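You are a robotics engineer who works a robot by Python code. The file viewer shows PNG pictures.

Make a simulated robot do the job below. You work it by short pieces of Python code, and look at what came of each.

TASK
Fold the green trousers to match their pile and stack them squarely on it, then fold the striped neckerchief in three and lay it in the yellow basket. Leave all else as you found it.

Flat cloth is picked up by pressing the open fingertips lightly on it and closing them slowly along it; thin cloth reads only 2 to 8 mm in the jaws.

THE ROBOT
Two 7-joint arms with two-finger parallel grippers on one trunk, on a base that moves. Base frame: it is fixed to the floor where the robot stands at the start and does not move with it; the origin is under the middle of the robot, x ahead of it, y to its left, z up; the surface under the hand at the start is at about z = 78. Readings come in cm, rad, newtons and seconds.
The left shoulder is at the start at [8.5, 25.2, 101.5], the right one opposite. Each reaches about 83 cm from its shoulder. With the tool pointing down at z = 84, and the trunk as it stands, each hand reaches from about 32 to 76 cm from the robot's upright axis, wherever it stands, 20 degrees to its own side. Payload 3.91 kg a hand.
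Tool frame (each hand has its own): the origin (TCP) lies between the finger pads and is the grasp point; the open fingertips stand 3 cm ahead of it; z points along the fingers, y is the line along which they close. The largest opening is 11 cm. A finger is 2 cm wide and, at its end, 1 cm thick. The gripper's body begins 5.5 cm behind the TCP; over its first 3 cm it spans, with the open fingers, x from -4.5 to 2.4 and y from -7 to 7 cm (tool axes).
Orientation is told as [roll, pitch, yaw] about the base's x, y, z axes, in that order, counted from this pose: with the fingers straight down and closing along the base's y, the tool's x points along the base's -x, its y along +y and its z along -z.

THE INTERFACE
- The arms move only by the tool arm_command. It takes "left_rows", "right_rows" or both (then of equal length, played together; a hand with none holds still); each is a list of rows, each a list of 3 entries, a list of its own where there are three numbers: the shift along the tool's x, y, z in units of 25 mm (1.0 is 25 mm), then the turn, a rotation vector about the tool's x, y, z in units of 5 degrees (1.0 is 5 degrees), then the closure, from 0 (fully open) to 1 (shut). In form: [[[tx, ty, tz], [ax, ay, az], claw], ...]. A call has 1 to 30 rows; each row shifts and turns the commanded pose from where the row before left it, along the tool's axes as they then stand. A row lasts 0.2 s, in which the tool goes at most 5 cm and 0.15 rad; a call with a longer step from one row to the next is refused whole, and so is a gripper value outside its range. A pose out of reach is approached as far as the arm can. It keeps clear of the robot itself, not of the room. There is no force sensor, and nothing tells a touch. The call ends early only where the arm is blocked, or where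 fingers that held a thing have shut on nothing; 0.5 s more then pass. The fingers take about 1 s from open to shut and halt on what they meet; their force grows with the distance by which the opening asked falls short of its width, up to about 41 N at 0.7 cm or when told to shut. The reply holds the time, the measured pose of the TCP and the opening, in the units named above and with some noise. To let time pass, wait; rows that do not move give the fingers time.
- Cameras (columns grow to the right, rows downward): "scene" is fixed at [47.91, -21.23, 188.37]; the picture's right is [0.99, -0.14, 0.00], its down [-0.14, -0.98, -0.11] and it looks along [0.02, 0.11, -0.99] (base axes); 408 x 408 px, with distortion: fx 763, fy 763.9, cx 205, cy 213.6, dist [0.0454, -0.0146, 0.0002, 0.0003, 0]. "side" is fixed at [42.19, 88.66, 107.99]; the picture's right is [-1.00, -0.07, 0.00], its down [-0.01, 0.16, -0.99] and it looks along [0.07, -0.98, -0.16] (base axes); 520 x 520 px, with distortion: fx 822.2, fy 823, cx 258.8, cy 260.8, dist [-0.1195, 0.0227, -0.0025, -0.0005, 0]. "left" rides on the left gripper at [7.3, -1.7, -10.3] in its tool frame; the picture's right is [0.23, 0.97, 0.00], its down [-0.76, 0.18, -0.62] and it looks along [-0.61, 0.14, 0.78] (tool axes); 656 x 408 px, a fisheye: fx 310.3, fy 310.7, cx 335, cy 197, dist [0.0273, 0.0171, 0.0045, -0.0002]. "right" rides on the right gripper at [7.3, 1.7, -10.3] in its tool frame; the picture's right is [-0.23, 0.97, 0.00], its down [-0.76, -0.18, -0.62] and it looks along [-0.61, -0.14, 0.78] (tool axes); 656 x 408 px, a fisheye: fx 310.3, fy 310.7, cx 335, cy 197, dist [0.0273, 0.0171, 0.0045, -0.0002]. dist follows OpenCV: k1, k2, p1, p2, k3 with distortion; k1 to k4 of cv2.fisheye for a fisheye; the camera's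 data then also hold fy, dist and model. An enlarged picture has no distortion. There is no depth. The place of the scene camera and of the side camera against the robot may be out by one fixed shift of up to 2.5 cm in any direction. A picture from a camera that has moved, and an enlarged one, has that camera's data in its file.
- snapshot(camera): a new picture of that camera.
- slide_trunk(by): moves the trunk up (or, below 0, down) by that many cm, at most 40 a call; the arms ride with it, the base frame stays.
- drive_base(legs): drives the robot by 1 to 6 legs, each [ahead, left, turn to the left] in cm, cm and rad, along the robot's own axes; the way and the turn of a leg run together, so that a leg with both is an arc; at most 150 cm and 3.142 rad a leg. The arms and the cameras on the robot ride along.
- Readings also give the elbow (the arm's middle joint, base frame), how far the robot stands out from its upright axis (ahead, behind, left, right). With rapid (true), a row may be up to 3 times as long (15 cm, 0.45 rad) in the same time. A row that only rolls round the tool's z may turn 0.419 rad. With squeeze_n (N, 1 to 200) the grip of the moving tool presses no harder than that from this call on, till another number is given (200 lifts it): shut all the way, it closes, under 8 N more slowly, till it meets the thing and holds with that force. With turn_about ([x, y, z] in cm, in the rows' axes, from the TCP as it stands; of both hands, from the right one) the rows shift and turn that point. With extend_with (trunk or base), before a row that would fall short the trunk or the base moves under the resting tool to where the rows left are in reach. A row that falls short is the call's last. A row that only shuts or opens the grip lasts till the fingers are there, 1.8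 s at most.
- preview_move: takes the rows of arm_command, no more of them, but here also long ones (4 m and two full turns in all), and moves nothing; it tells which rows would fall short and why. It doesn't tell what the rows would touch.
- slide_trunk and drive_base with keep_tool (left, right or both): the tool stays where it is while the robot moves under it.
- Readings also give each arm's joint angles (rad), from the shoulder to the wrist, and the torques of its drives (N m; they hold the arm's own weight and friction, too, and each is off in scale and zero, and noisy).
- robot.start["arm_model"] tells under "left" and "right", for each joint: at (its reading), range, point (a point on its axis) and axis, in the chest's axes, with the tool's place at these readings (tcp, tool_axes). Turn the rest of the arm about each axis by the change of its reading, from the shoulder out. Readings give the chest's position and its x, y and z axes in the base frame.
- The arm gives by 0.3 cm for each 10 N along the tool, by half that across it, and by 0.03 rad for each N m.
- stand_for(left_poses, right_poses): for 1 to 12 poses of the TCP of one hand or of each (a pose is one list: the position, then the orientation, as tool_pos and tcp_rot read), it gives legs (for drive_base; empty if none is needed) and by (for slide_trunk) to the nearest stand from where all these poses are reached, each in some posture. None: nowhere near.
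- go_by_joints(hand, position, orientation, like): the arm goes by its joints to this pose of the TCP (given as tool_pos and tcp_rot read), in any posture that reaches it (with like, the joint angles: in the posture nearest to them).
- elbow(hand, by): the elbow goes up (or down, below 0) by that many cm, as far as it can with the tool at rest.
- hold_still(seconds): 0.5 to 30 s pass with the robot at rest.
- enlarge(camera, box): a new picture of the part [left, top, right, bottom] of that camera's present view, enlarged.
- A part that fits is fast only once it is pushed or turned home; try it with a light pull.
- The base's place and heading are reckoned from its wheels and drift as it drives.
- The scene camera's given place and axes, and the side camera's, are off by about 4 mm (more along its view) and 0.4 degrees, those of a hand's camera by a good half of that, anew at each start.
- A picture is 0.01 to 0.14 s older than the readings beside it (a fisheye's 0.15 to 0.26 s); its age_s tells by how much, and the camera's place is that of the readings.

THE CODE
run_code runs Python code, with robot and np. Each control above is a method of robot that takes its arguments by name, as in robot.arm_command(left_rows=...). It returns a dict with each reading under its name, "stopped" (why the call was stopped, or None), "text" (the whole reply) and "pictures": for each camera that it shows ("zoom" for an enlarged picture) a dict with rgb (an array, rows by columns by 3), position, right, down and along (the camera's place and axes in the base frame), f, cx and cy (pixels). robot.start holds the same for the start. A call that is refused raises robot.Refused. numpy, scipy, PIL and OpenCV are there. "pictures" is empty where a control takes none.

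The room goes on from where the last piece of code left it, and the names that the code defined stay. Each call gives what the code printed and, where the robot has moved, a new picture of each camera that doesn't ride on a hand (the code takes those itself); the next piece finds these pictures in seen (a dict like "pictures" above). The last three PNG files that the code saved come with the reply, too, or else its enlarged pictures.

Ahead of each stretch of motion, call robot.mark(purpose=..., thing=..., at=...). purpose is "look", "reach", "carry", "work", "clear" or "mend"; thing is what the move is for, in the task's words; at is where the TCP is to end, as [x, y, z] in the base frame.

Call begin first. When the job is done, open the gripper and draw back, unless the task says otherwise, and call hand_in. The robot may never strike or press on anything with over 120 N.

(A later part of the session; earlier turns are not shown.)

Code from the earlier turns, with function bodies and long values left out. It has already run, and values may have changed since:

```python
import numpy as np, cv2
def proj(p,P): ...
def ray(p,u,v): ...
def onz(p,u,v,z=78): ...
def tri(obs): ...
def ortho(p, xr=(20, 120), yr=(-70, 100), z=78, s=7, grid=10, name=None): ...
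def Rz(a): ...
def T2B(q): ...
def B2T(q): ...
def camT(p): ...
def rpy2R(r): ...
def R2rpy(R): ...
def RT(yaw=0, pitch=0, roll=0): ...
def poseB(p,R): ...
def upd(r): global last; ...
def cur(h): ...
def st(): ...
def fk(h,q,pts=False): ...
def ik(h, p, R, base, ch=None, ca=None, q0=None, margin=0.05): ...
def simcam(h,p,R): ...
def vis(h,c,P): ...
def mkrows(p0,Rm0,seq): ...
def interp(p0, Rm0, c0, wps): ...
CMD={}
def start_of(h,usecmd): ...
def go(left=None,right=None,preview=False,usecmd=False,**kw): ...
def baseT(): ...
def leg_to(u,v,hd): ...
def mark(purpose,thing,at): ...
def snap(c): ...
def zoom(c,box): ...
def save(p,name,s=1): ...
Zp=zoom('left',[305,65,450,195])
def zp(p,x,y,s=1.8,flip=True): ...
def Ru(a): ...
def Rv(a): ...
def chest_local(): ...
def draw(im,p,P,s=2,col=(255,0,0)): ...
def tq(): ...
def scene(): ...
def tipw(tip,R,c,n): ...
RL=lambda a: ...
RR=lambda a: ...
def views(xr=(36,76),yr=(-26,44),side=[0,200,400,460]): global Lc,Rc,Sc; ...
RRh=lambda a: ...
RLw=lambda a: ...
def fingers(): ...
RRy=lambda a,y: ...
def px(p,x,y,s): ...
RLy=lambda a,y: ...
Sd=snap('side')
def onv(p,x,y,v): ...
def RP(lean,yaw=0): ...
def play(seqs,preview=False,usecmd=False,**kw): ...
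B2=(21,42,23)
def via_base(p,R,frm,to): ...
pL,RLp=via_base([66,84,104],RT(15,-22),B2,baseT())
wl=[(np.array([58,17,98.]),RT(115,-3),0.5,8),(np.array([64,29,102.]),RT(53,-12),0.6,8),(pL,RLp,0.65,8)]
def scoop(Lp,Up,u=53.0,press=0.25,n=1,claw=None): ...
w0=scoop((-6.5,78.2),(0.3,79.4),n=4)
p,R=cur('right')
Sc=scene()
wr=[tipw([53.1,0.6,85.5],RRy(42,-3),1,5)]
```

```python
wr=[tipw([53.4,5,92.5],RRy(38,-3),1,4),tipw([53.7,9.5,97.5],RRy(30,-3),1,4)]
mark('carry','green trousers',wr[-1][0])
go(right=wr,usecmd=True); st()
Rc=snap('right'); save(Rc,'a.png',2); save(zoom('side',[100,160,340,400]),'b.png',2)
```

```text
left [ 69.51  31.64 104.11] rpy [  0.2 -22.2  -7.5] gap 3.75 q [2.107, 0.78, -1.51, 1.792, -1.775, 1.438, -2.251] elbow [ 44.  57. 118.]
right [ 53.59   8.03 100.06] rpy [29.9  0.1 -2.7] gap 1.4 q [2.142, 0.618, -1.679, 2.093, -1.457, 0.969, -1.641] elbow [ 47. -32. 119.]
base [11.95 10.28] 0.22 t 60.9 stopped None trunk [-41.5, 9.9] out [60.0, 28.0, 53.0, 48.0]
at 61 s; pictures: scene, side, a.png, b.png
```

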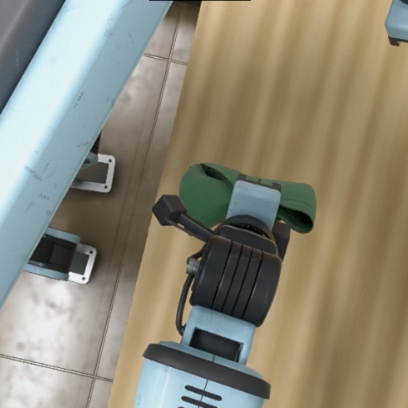

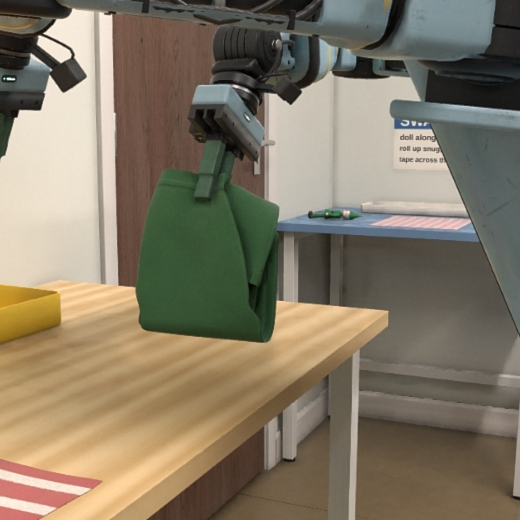

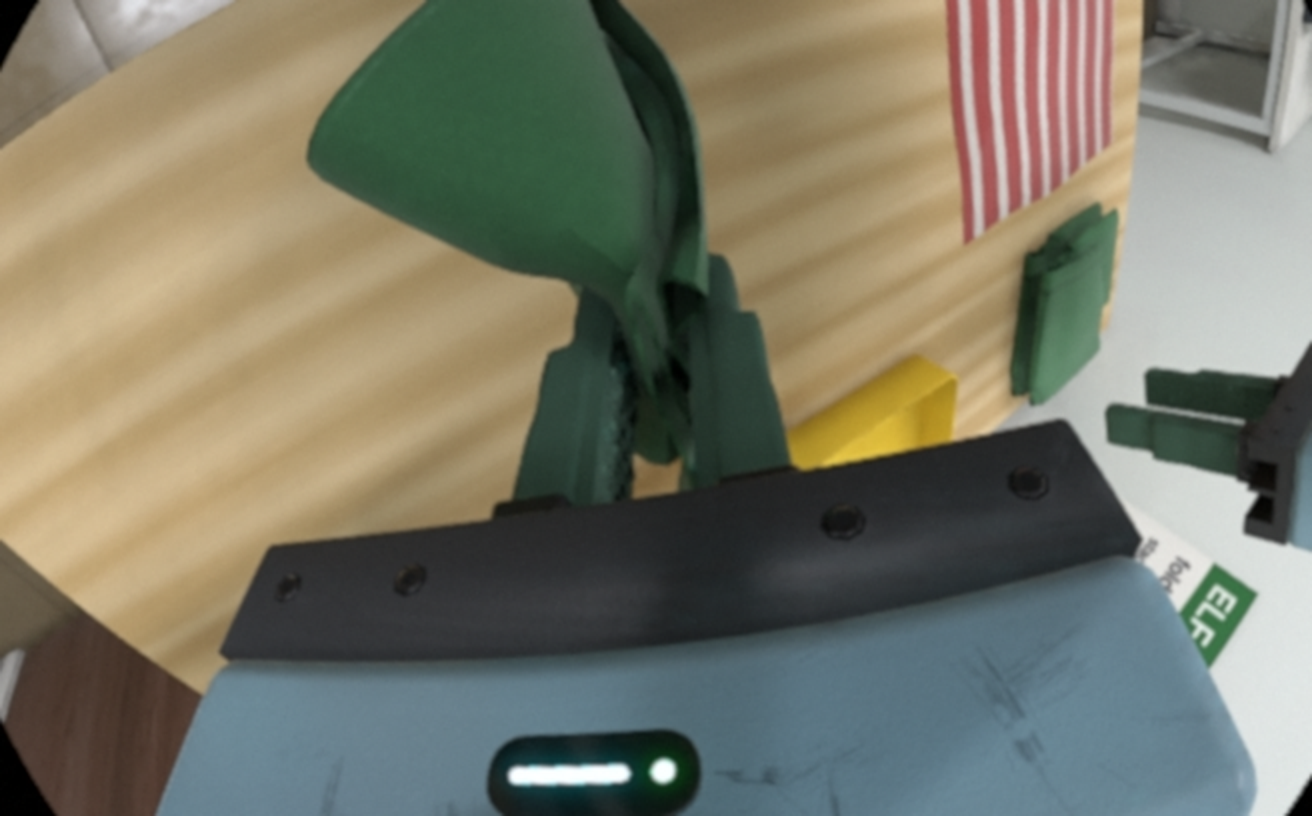

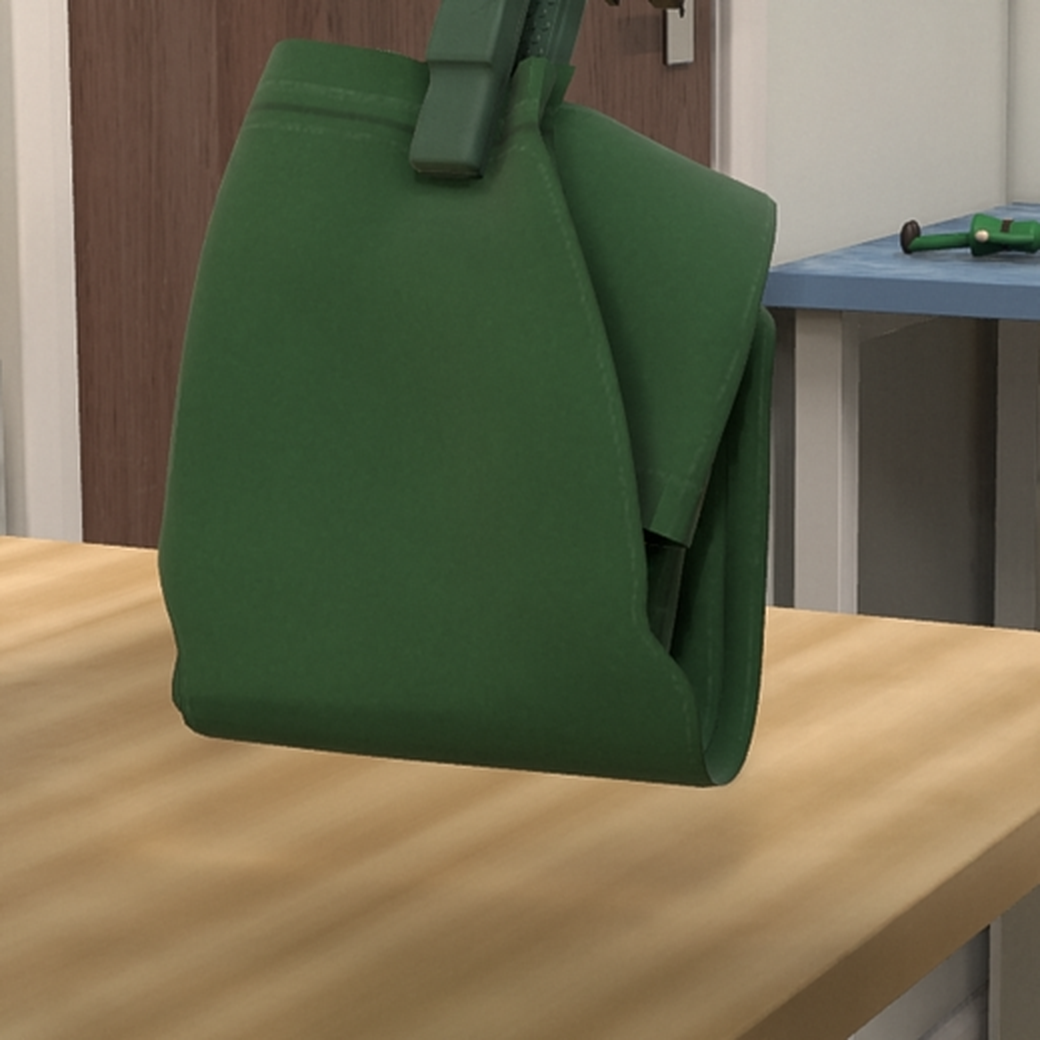

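```python
w=tipw([78,63.5,103],RP(30),1,1)
pR,RRp=via_base(w[0],w[1],B2,baseT()); print(np.round(pR,1),np.round(np.degrees(R2rpy(RRp)),1))
wr=[(np.array([58,8,104.]),RRy(30,-33),1,5),(pR,RRp,1,12)]
mark('carry','green trousers',w[0])
go(right=wr,usecmd=True)
lg=leg_to(*B2); print(lg)
upd(robot.drive_base(legs=[lg])); st(); CMD.clear()
Lc=snap('left'); Rc=snap('right'); save(Lc,'a.png',2); save(Rc,'b.png',2)
```

```text
[ 71.4   8.6 105.6] [  30.     0.  -112.8]
[15.345132916209629, 29.44278931670461, 0.3975958653158129]
left [ 68.13  79.37 104.1 ] rpy [  0.1 -22.2  12.9] gap 3.75 q [2.103, 0.78, -1.511, 1.792, -1.777, 1.435, -2.251] elbow [ 35.  94. 118.]
right [ 77.91  58.55 105.5 ] rpy [ 29.9   0.  -92.5] gap 1.3 q [2.323, 0.113, -1.803, 1.419, -1.751, 1.491, 0.133] elbow [ 67.  28. 125.]
base [22.14 39.5 ] 20.5 t 72.5 stopped stopped in leg 1: the robot was blocked (the scanner: something stands in the base's way); the commanded pose is now the measured one trunk [-41.7, 9.8] out [62.0, 28.0, 53.0, 33.0]
at 73 s; pictures: scene, side, a.png, b.png
```

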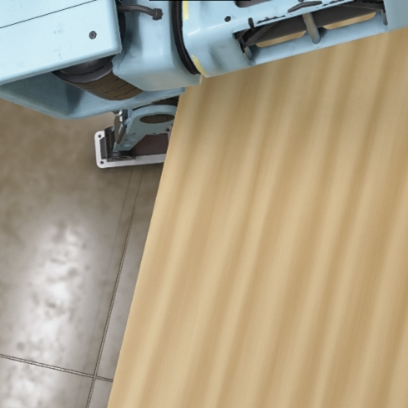

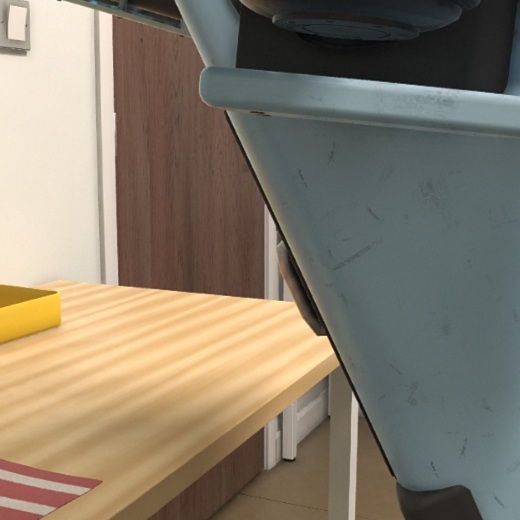

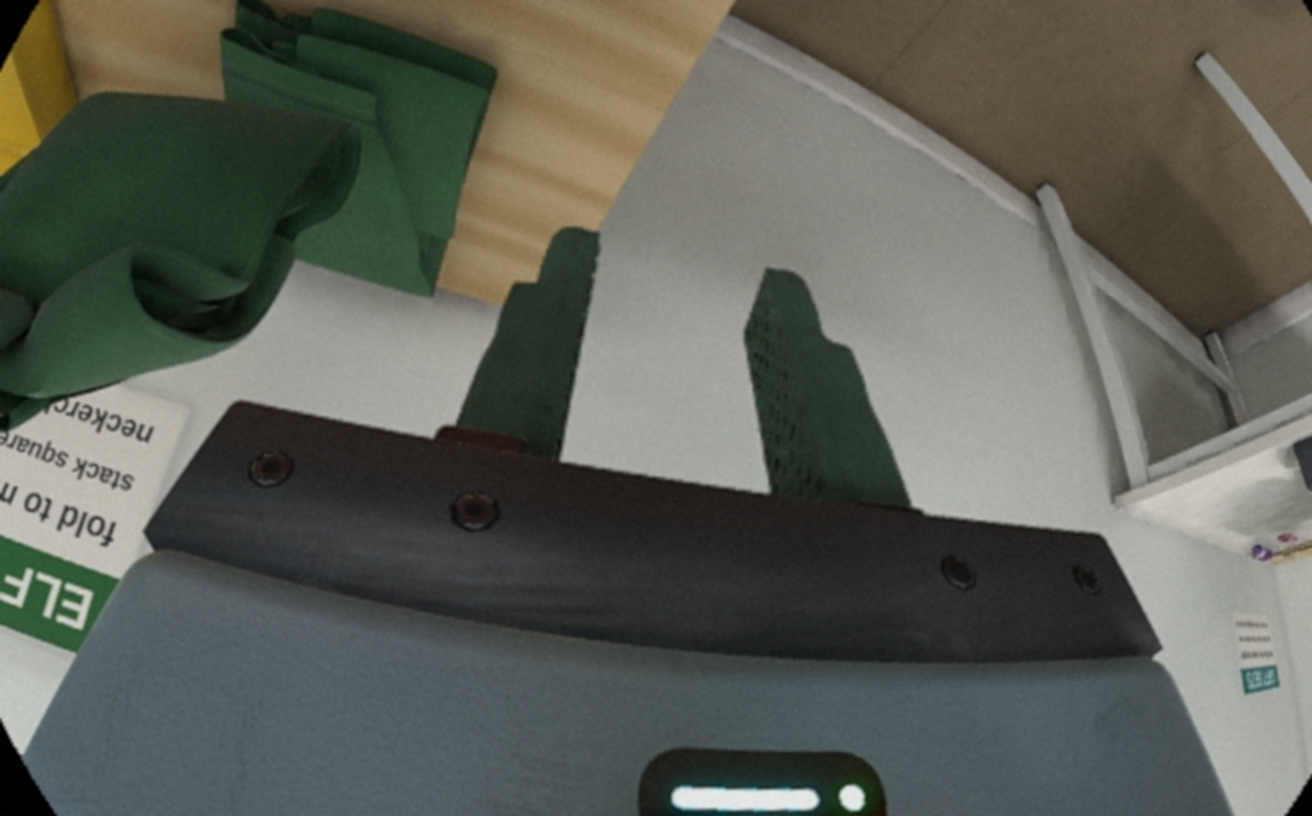

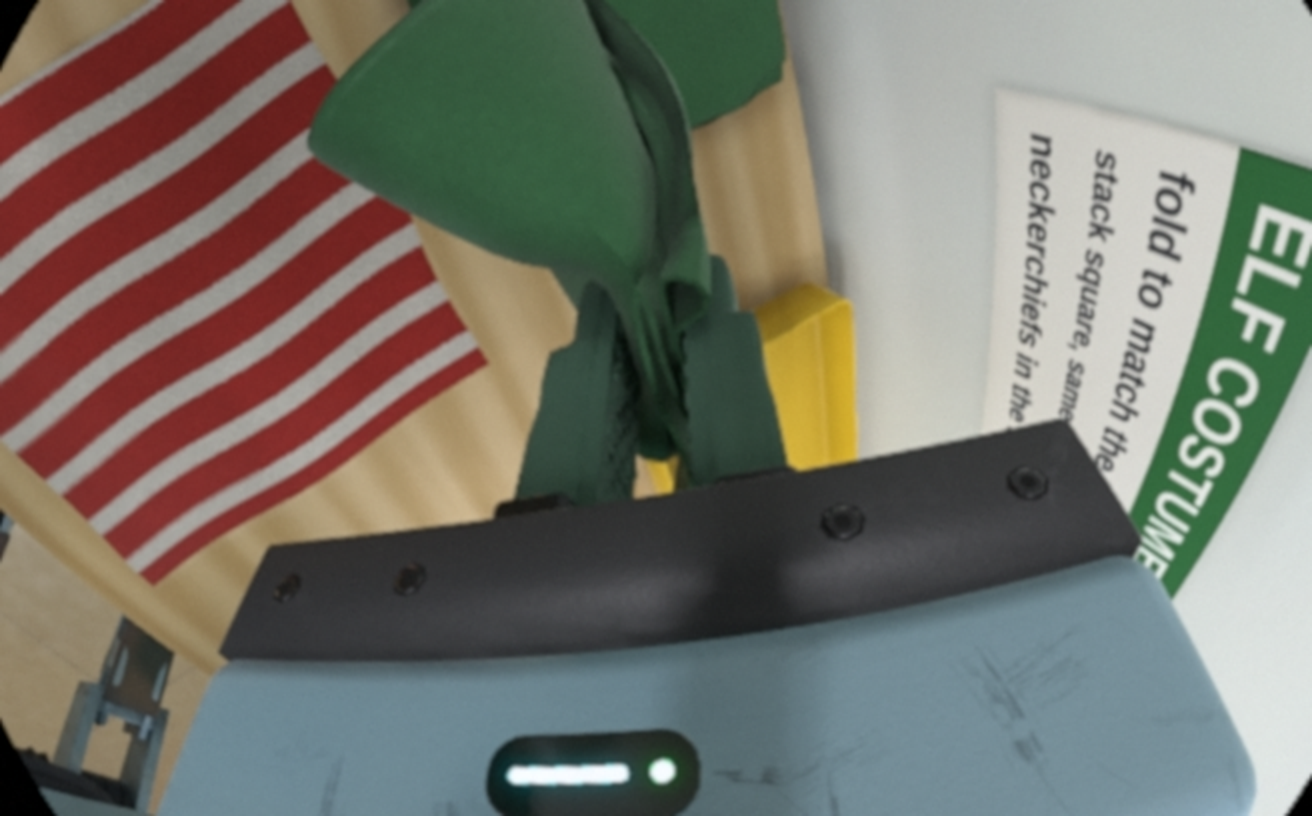

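```python
L3,R3=Lc,Rc
ZL3=zoom('left',[20,0,280,200]); save(ZL3,'a.png',1.7)
a=ortho(L3,xr=(72,108),yr=(46,86),s=17,grid=2,z=81); b=ortho(R3,xr=(72,108),yr=(46,86),s=17,grid=2,z=81); save(np.hstack([a,b]),'b.png')
save(ortho(R3,xr=(36,110),yr=(20,90),s=13,grid=5,z=78.1),'c.png')
print('far-left table corner',onz(L3,503/2,303/2,78), 'left edge',onz(L3,733/2,2/2,78),onz(L3,610/2,215/2,78))
```

```text
far-left table corner [105.00947172  77.45402011  78.        ] left edge [71.3700272 82.1880566 78.       ] [90.09935274 82.349704   78.        ]
at 74 s; pictures: a.png, b.png, c.png
```

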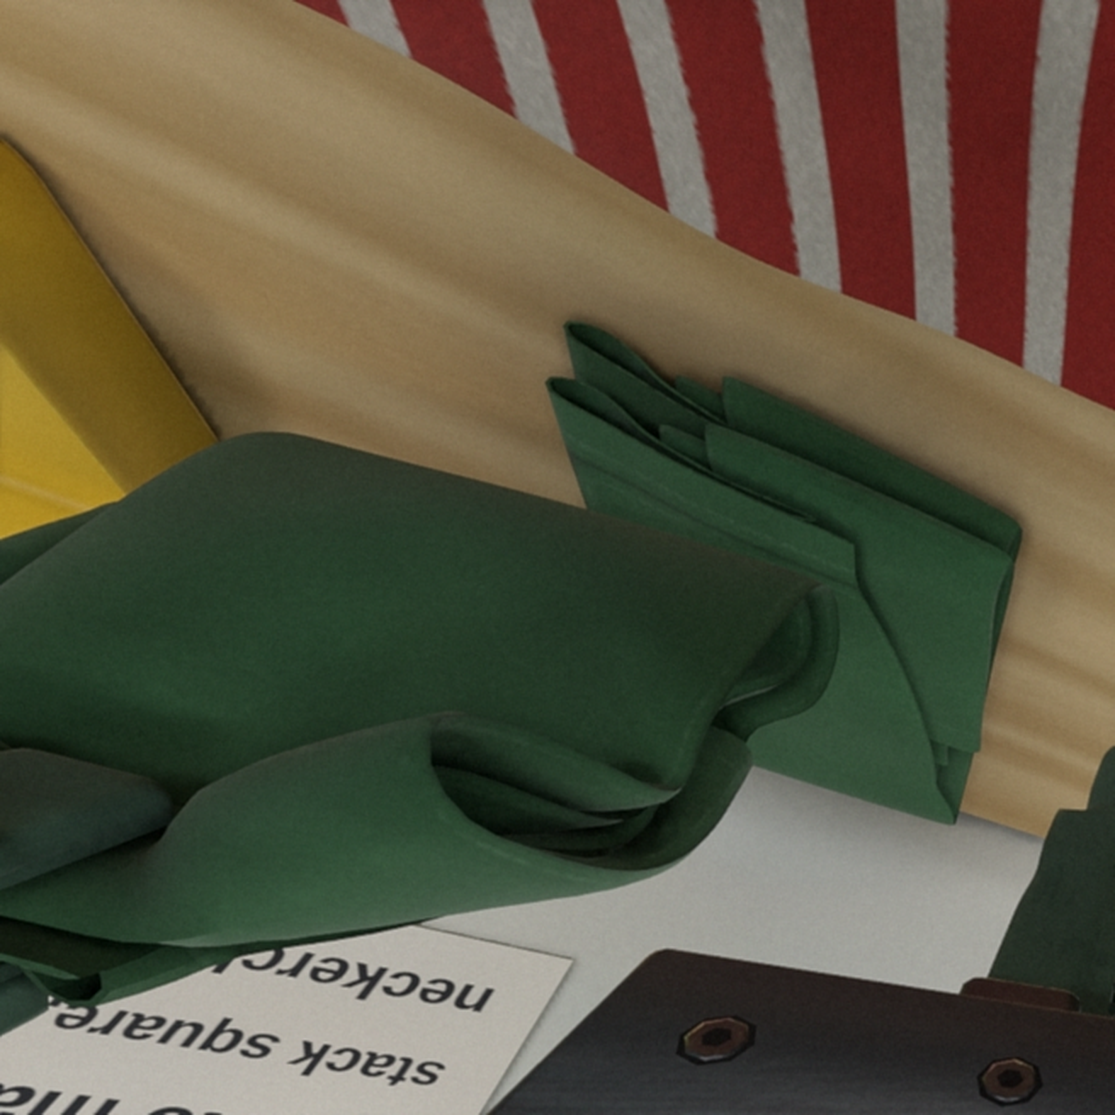

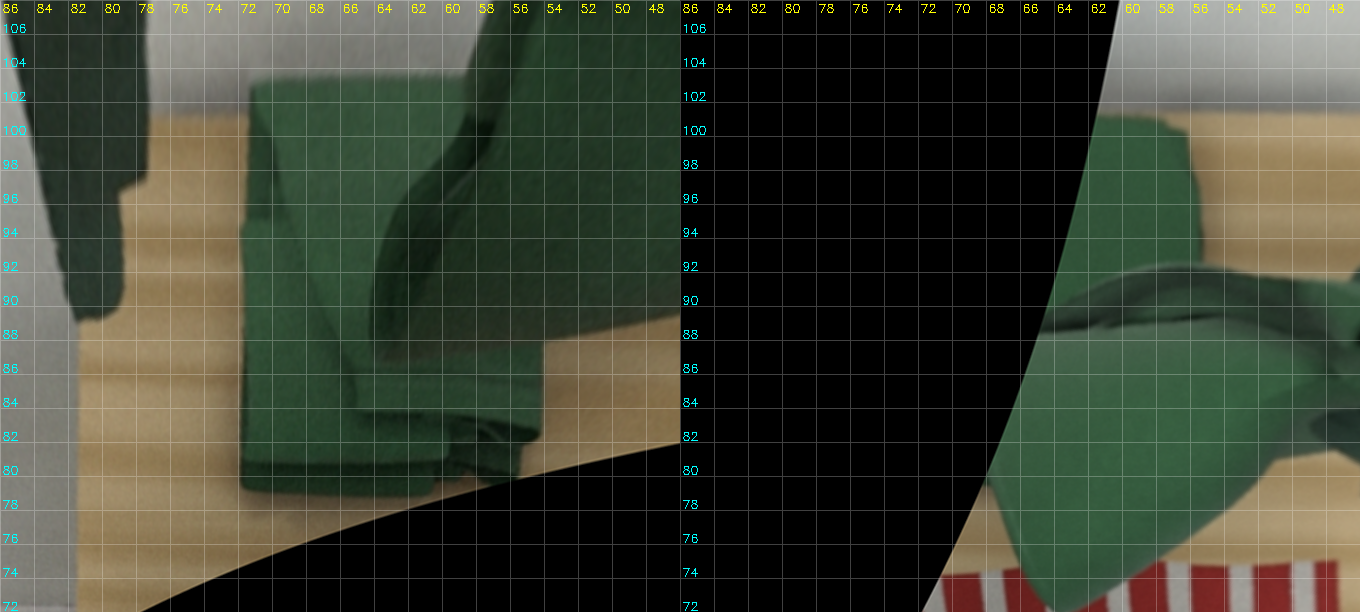

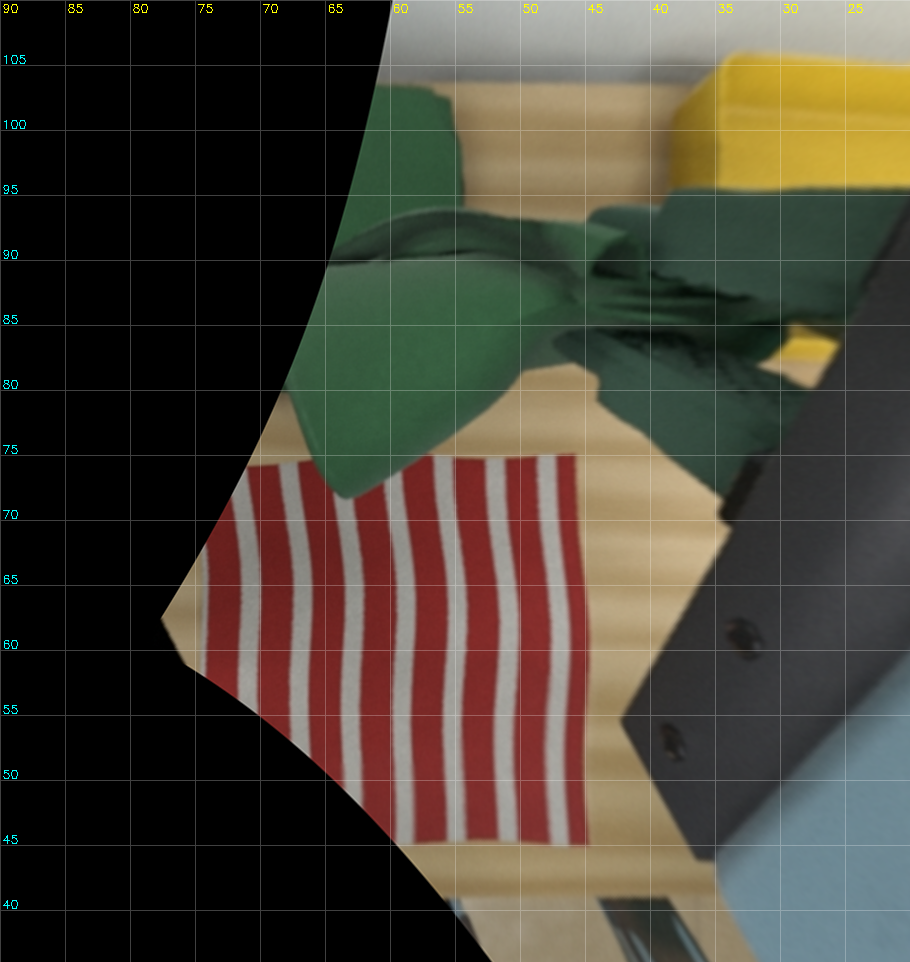

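```python
for nm,a,b in [('top waist corner left',(347,527),(853,545)),('top foldA left',(128,503),(1009,555)),('low foldA left',(130,582),(1020,530)),('top waist fold right',(672,797),(548,381)),('low waist fold',(650,905),(568,323)),('foldB far left',(660,199),(950,821)),('hem corner',(488,284),(979,752)),('foldA right',(490,675),(707,428))]:
    X,e=tri([zp(Zp,*a),px(ZL3,*b,1.7)]); print(nm,np.round(X,2),np.round(e,2))
print('far right top',tri([zp(Zp,1063,368),(R3,765/2,90/2)]))
p,R=cur('right'); print('tips',p+R@[0,0,3])
for z in (87,88,89): print(z,np.round(onz(*px(ZL3,245,436,1.7),z),1),np.round(onz(*px(ZL3,822,586,1.7),z),1))
ZR3=zoom('right',[200,0,440,140]); save(ZR3,'a.png',1.6)
```

```text
top waist corner left [82.07 65.76 82.71] [0.29 0.29]
top foldA left [80.45 71.68 81.32] [0.23 0.23]
low foldA left [80.53 71.68 79.02] [0.38 0.38]
top waist fold right [81.3  54.97 81.63] [0.46 0.46]
low waist fold [80.45 54.74 79.28] [0.4 0.4]
foldB far left [100.07  71.26  82.48] [0.34 0.34]
hem corner [93.37 72.1  81.84] [0.23 0.23]
foldA right [80.8  60.18 81.81] [0.04 0.04]
far right top (array([97.86145961, 56.14662535, 83.22553994]), [0.6131122663809464, 0.6131122663809302])
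tips [ 79.40476259  58.48629019 102.8980344 ]
87 [84.7 48.  87. ] [81.2 66.  87. ]
88 [83.6 49.2 88. ] [80.2 66.4 88. ]
89 [82.4 50.3 89. ] [79.2 66.8 89. ]
at 74 s; pictures: a.png
```

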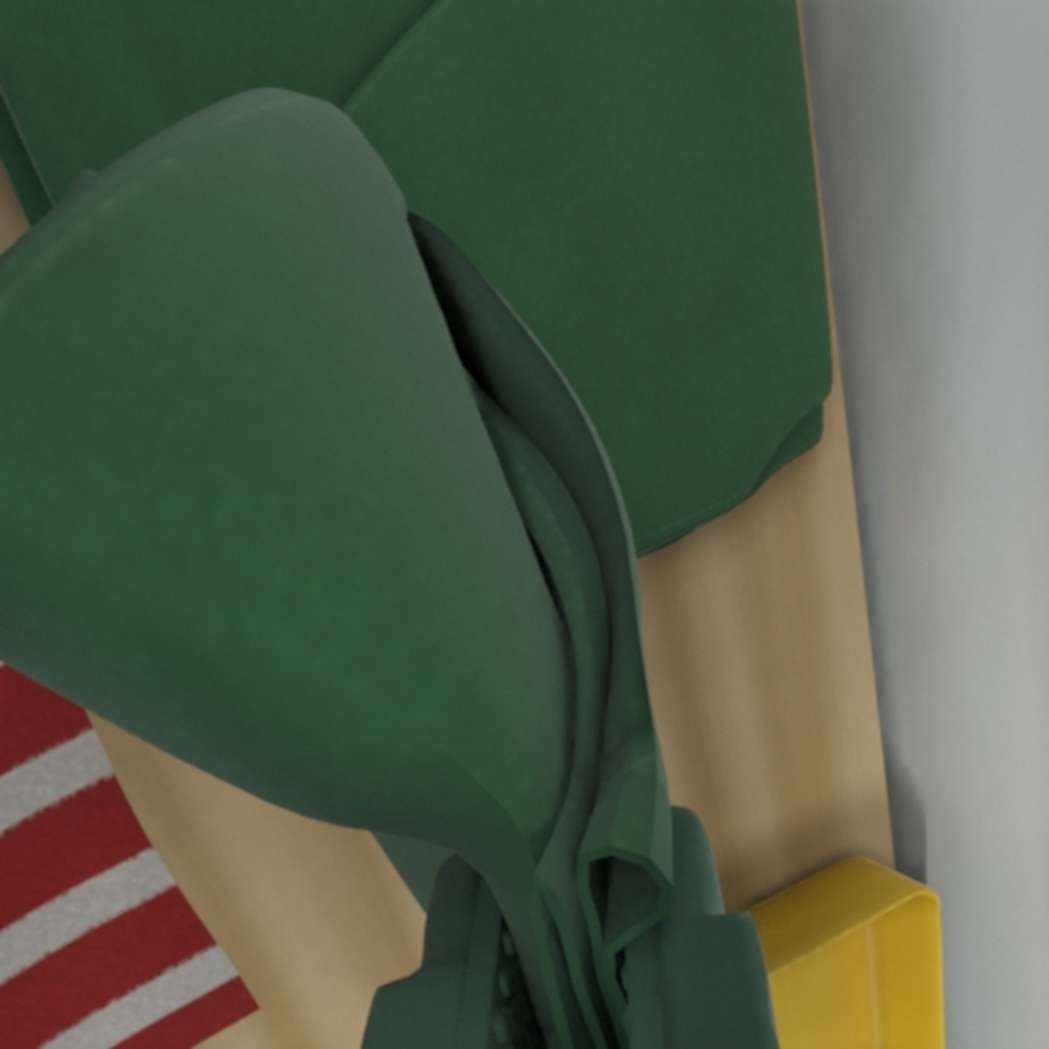

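```python
for v in (10,11.5,13):
    print(v,np.round(onv(Sd,142.7,329.5,v),1),np.round(onv(Sd,266.2,341.2,v),1))
for zl,zr in [(87.3,88.3),(87.5,89),(88,89.5),(88.5,89.5)]:
    a=onz(*px(ZL3,262,432,1.7),zr); b=onz(*px(ZL3,815,584,1.7),zl); d=b-a
    print(np.round(a,1),np.round(b,1),round(np.linalg.norm(d),1),round(np.degrees(np.arctan2(-d[0],d[1])),1))
wr=[tipw([90,62.5,102],RP(38,-2),1,5),tipw([96.3,63.3,99.3],RP(42,-2),1,5)]
wr2=[tipw([95.3,63.3,96],RP(46,-2),1,3),tipw([91,63.3,91.3],RP(54,-2),1,4),tipw([85,63.3,85.5],RP(64,-1),1,5),tipw([76,63.3,88],RP(60,-1),1,5)]
go(right=wr+wr2,preview=True)
```

```text
10 [63.1 10.  81. ] [45.9 10.  81.3]
11.5 [62.2 11.5 81.4] [45.3 11.5 81.7]
13 [61.3 13.  81.8] [44.7 13.  82.2]
[82.8 50.1 88.3] [80.9 65.9 87.3] 15.9 6.7
[82.  50.9 89. ] [80.7 66.  87.5] 15.2 4.9
[81.5 51.5 89.5] [80.2 66.2 88. ] 14.8 4.7
[81.5 51.5 89.5] [79.8 66.4 88.5] 15.0 6.5
right 27 max step 2.63 max turn 2.0
right hand would fall short: row 9 (row 9: the arm would meet the robot's body; short by 0.6 cm and 0.0 rad; another posture of the arm reaches the last pose; with extend_with the robot looks for a place from which the rows are in reach)
at 74 s; pictures: scene, side
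```

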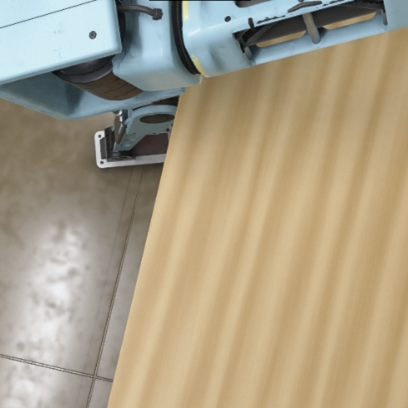

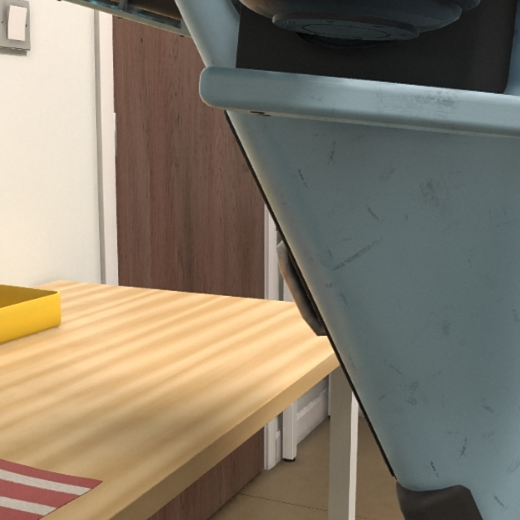

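```python
for l1,l2 in [(45,52),(50,60),(52,66)]:
  for u in (96.3,98):
    wr=[tipw([90,62.5,101.5],RP(l1,-6),1,5),tipw([u,63.3,99],RP(l2,-8),1,5)]
    wr2=[tipw([u-1,63.3,96],RP(l2+1,-7),1,3),tipw([91,63.3,91.3],RP(max(l2,58),-5),1,4),tipw([85,63.3,85.5],RP(64,-1),1,5),tipw([76,63.3,88],RP(60,-1),1,5)]
    print(l1,l2,u); go(right=wr+wr2,preview=True)
```

```text
45 52 96.3
right 27 max step 2.6 max turn 3.1
right hand would fall short: row 9 (row 9: the arm would meet the robot's body; short by 0.8 cm and 0.017 rad; another posture of the arm reaches the last pose; with extend_with the robot looks for a place from which the rows are in reach)
45 52 98
right 27 max step 2.47 max turn 3.1
right hand would fall short: row 8, 9, 10 (row 8: the arm would meet the robot's body; short by 0.7 cm and 0.017 rad; another posture of the arm reaches the last pose; with extend_with the robot looks for a place from which the rows are in reach)
50 60 96.3
right 27 max step 2.57 max turn 4.1
every row is in reach
50 60 98
right 27 max step 2.44 max turn 4.1
right hand would fall short: row 9 (row 9: the arm would meet the robot's body; short by 1.2 cm and 0.035 rad; another posture of the arm reaches the last pose; with extend_with the robot looks for a place from which the rows are in reach)
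52 66 96.3
right 27 max step 2.56 max turn 4.5
every row is in reach
52 66 98
right 27 max step 2.43 max turn 4.5
right hand would fall short: row 9 (row 9: the arm would meet the robot's body; short by 0.7 cm and 0.017 rad; another posture of the arm reaches the last pose; with extend_with the robot looks for a place from which the rows are in reach)
at 74 s; pictures: scene, side
```

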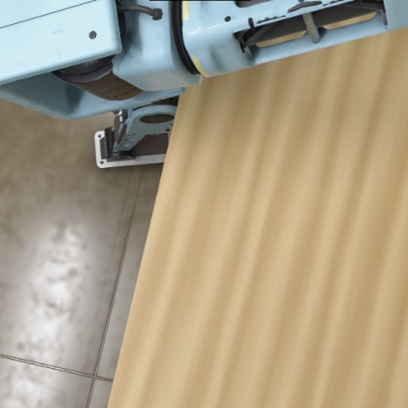

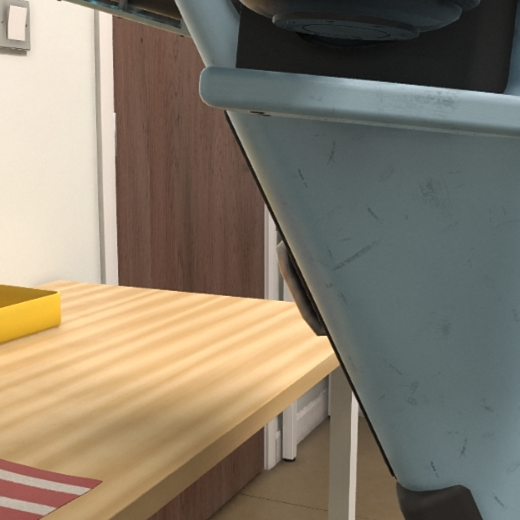

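```python
wr=[tipw([89,61.8,101.8],RP(49,-5),1,6),tipw([95,62.6,99.6],RP(60,-6),1,6)]
mark('carry','green trousers',wr[-1][0])
go(right=wr); st()
Lc=snap('left'); Rc=snap('right')
ZL4=zoom('left',[60,0,300,240]); save(ZL4,'a.png',1.7); save(Rc,'b.png',2)
```

```text
left [ 68.14  79.37 104.1 ] rpy [  0.2 -22.2  12.9] gap 3.75 q [2.103, 0.78, -1.511, 1.792, -1.777, 1.435, -2.251] elbow [ 35.  94. 118.]
right [ 92.44  62.86 101.04] rpy [ 60.1  -0.2 -95.9] gap 1.3 q [2.124, -0.183, -2.082, 0.785, -2.204, 1.23, 0.133] elbow [ 63.  37. 118.]
base [22.14 39.5 ] 20.5 t 77.2 stopped None trunk [-41.7, 9.8] out [78.0, 28.0, 53.0, 32.0]
at 77 s; pictures: scene, side, a.png, b.png
```

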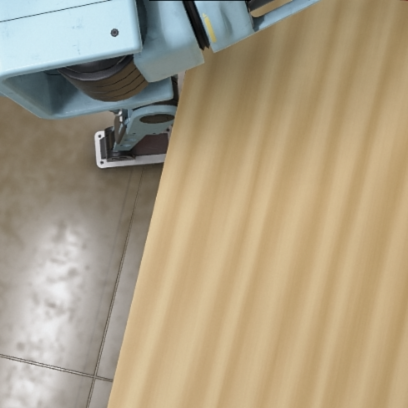

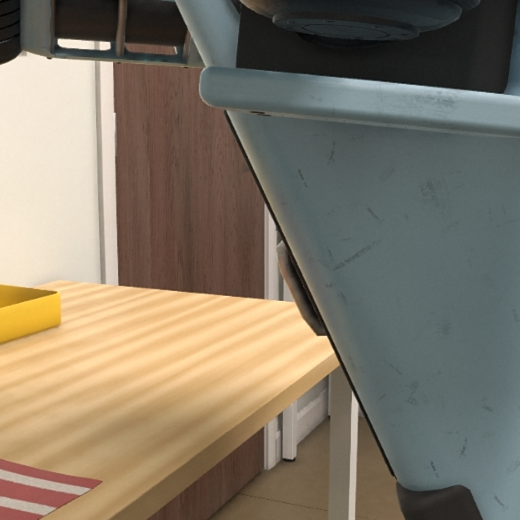

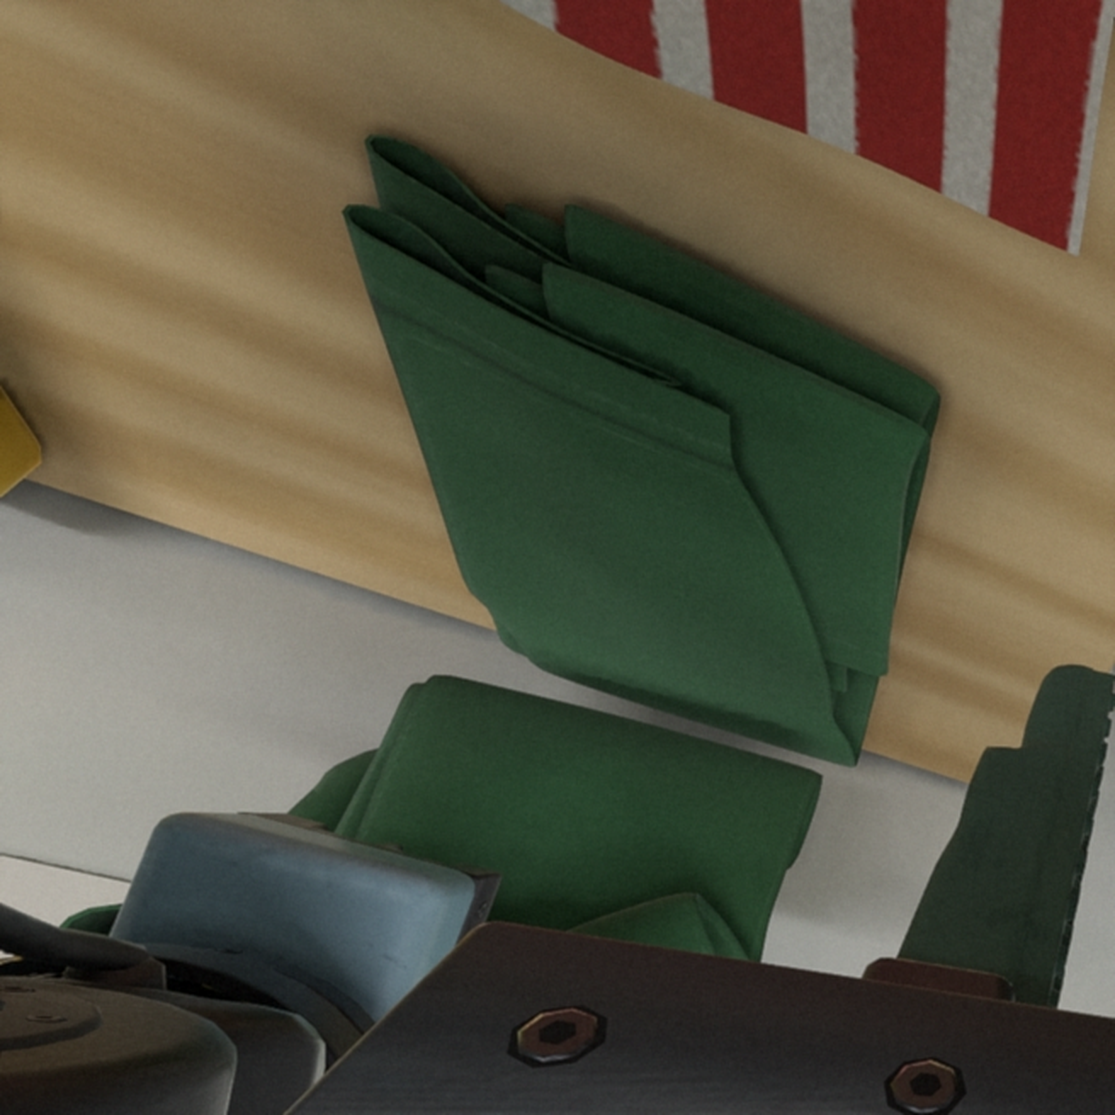

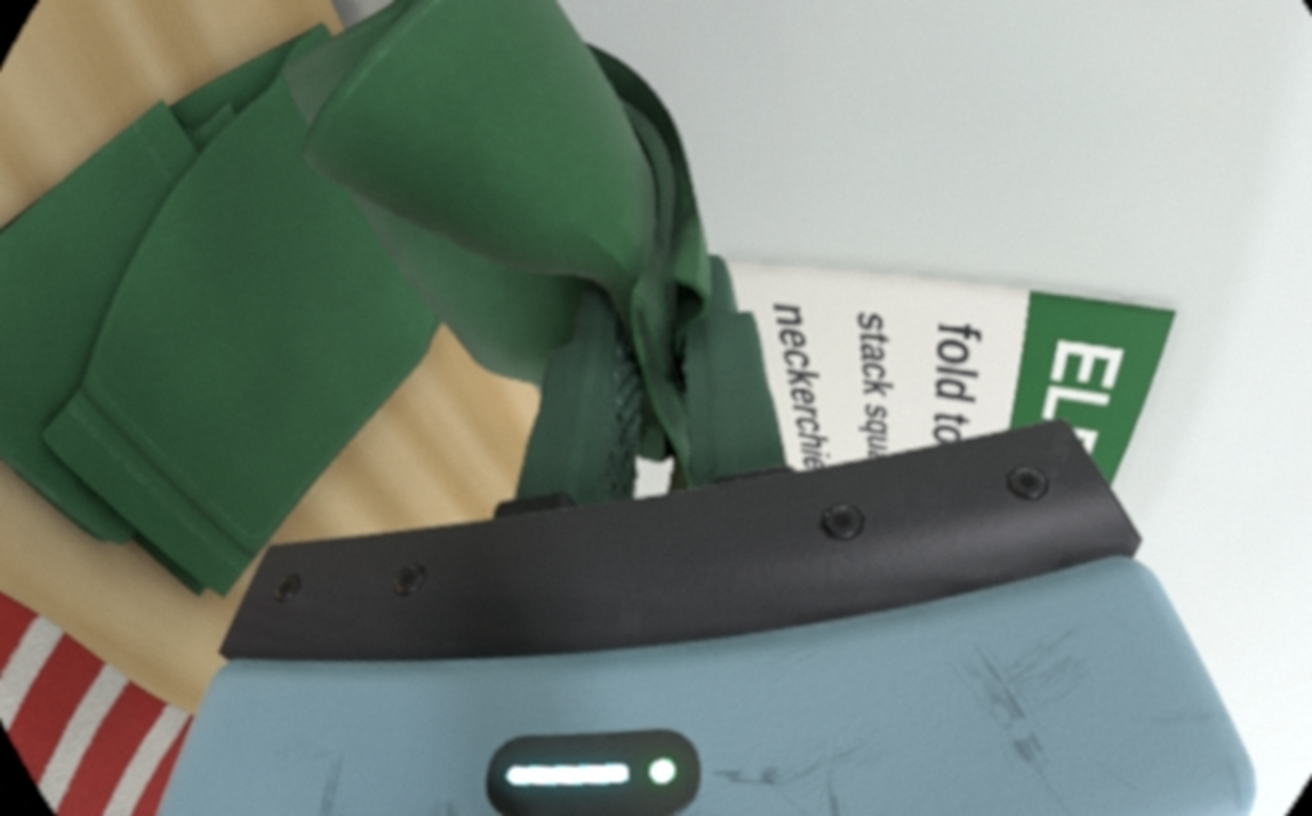

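```python
print('left end',tri([px(ZL4,821,775,1.7),px(Rc,283,72,2)]))
print('right end',tri([px(ZL4,428,680,1.7),px(Rc,482,371,2)]))
print('pile far left',tri([px(ZL4,853,764,1.7),px(Rc,322,25,2)]))
print('pile waist corner',tri([px(ZL4,729,413,1.7),px(Rc,44,432,2)]))
print('pile hem corner',tri([px(ZL4,888,675,1.7),px(Rc,162,100,2)]))
print('pile centre fold',tri([px(ZL4,345,208,1.7),px(Rc,222,596,2)]))
a=ortho(Rc,xr=(74,108),yr=(46,80),s=18,grid=2,z=84.8); b=ortho(ZL4,xr=(74,108),yr=(46,80),s=18,grid=2,z=84.8); save(np.hstack([b,a]),'a.png')
```

```text
left end (array([95.29483395, 70.84340122, 87.26471677]), [0.04350809458240572, 0.043508094582412705])
right end (array([95.83075736, 56.58753022, 87.98632952]), [0.35201337805611865, 0.35201337805611066])
pile far left (array([99.88274626, 71.62984026, 83.15316222]), [0.16588087558416822, 0.1658808755841567])
pile waist corner (array([82.326987  , 65.95472461, 82.72548353]), [0.2505415230522852, 0.25054152305227334])
pile hem corner (array([92.80533673, 72.29656905, 82.58787893]), [0.08343751026483809, 0.08343751026482915])
pile centre fold (array([81.73530914, 55.24933168, 81.58614446]), [0.4651890515611013, 0.4651890515611002])
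at 77 s; pictures: a.png
```

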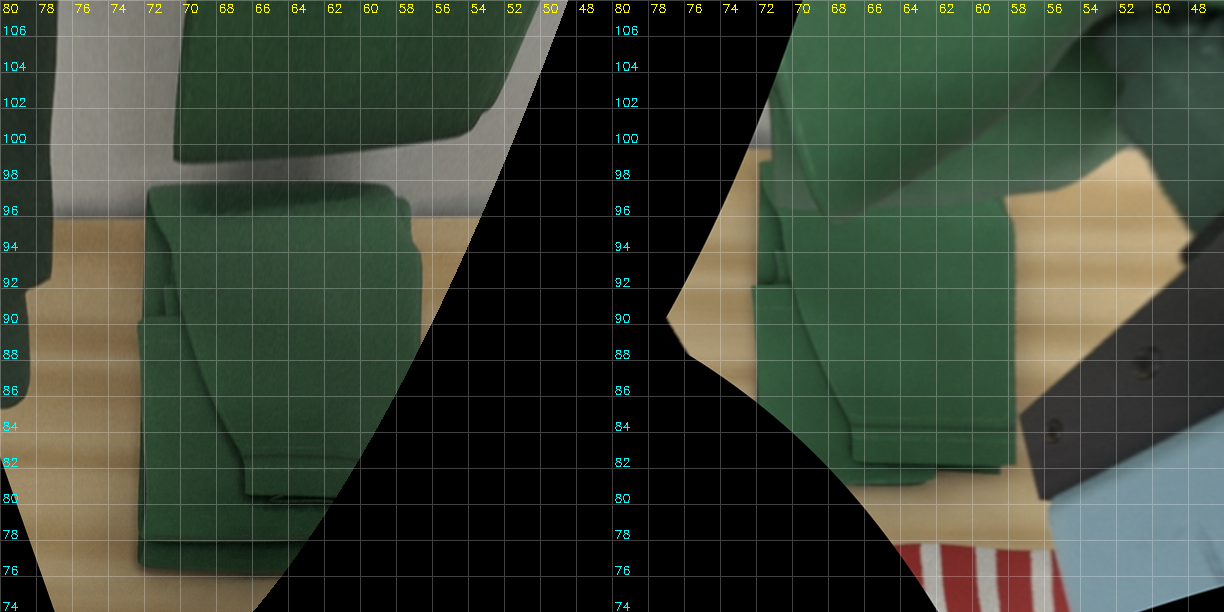

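```python
for l2,u,z in [(66,97.5,96.8),(72,97.5,96.5),(72,98.3,96.5),(78,98.3,96),(78,99,96),(84,99,95.5)]:
    wr=[tipw([u,63.0,z],RP(l2,-7),1,5)]
    print(l2,u,z); go(right=wr,preview=True,usecmd=True)
```

```text
66 97.5 96.8
right 5 max step 0.78 max turn 1.2
every row is in reach
72 97.5 96.5
right 5 max step 0.87 max turn 2.4
every row is in reach
72 98.3 96.5
right 5 max step 0.96 max turn 2.4
right hand would fall short: row 5 (row 5: the arm would meet the robot's body; short by 1.0 cm and 0.035 rad; the last pose is in reach with the trunk moved by -5.0 cm; with extend_with the robot looks for a place from which the rows are in reach)
78 98.3 96
right 5 max step 1.08 max turn 3.6
right hand would fall short: row 4, 5 (row 4: the arm would meet the robot's body; short by 0.5 cm and 0.035 rad; the last pose is in reach with the trunk moved by -5.0 cm; with extend_with the robot looks for a place from which the rows are in reach)
78 99 96
right 5 max step 1.16 max turn 3.6
right hand would fall short: row 4, 5 (row 4: the arm would meet the robot's body; short by 0.9 cm and 0.052 rad; the last pose is in reach with the trunk moved by -5.0 cm; with extend_with the robot looks for a place from which the rows are in reach)
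84 99 95.5
right 5 max step 1.29 max turn 4.8
right hand would fall short: row 4, 5 (row 4: the arm would meet the robot's body; short by 1.2 cm and 0.087 rad; the last pose is in reach with the trunk moved by -5.0 cm; with extend_with the robot looks for a place from which the rows are in reach)
at 79 s; pictures: scene, side
```

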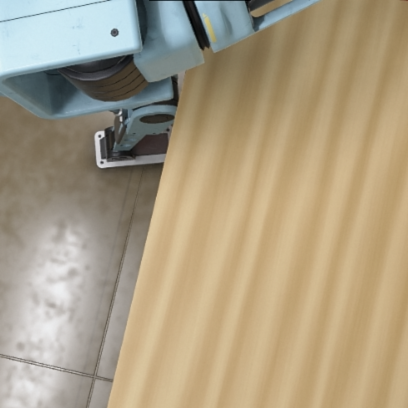

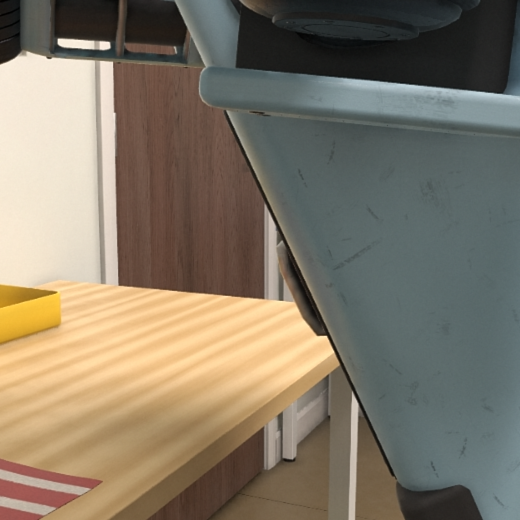

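```python
wr=[tipw([97.4,63.0,96.8],RP(70,-7),1,4),tipw([97.3,63.0,94.4],RP(72,-7),1,3),tipw([93.8,63.0,92.8],RP(67,-6),1,3),tipw([90.3,63.0,90.6],RP(64,-4),1,3)]
mark('carry','green trousers',wr[-1][0])
go(right=wr,usecmd=True); st()
Lc=snap('left'); Rc=snap('right')
ZL5=zoom('left',[60,0,300,240]); save(ZL5,'a.png',1.7); save(Rc,'b.png',2)
```

```text
left [ 68.13  79.38 104.09] rpy [  0.1 -22.2  12.9] gap 3.75 q [2.105, 0.78, -1.511, 1.792, -1.777, 1.436, -2.251] elbow [ 35.  94. 118.]
right [87.58 63.19 91.95] rpy [ 64.1   0.1 -94.2] gap 1.3 q [1.902, -0.138, -1.957, 0.953, -2.599, 1.372, 0.311] elbow [ 64.  36. 111.]
base [22.14 39.5 ] 20.5 t 83.4 stopped None trunk [-41.7, 9.8] out [74.0, 28.0, 53.0, 31.0]
at 84 s; pictures: scene, side, a.png, b.png
```

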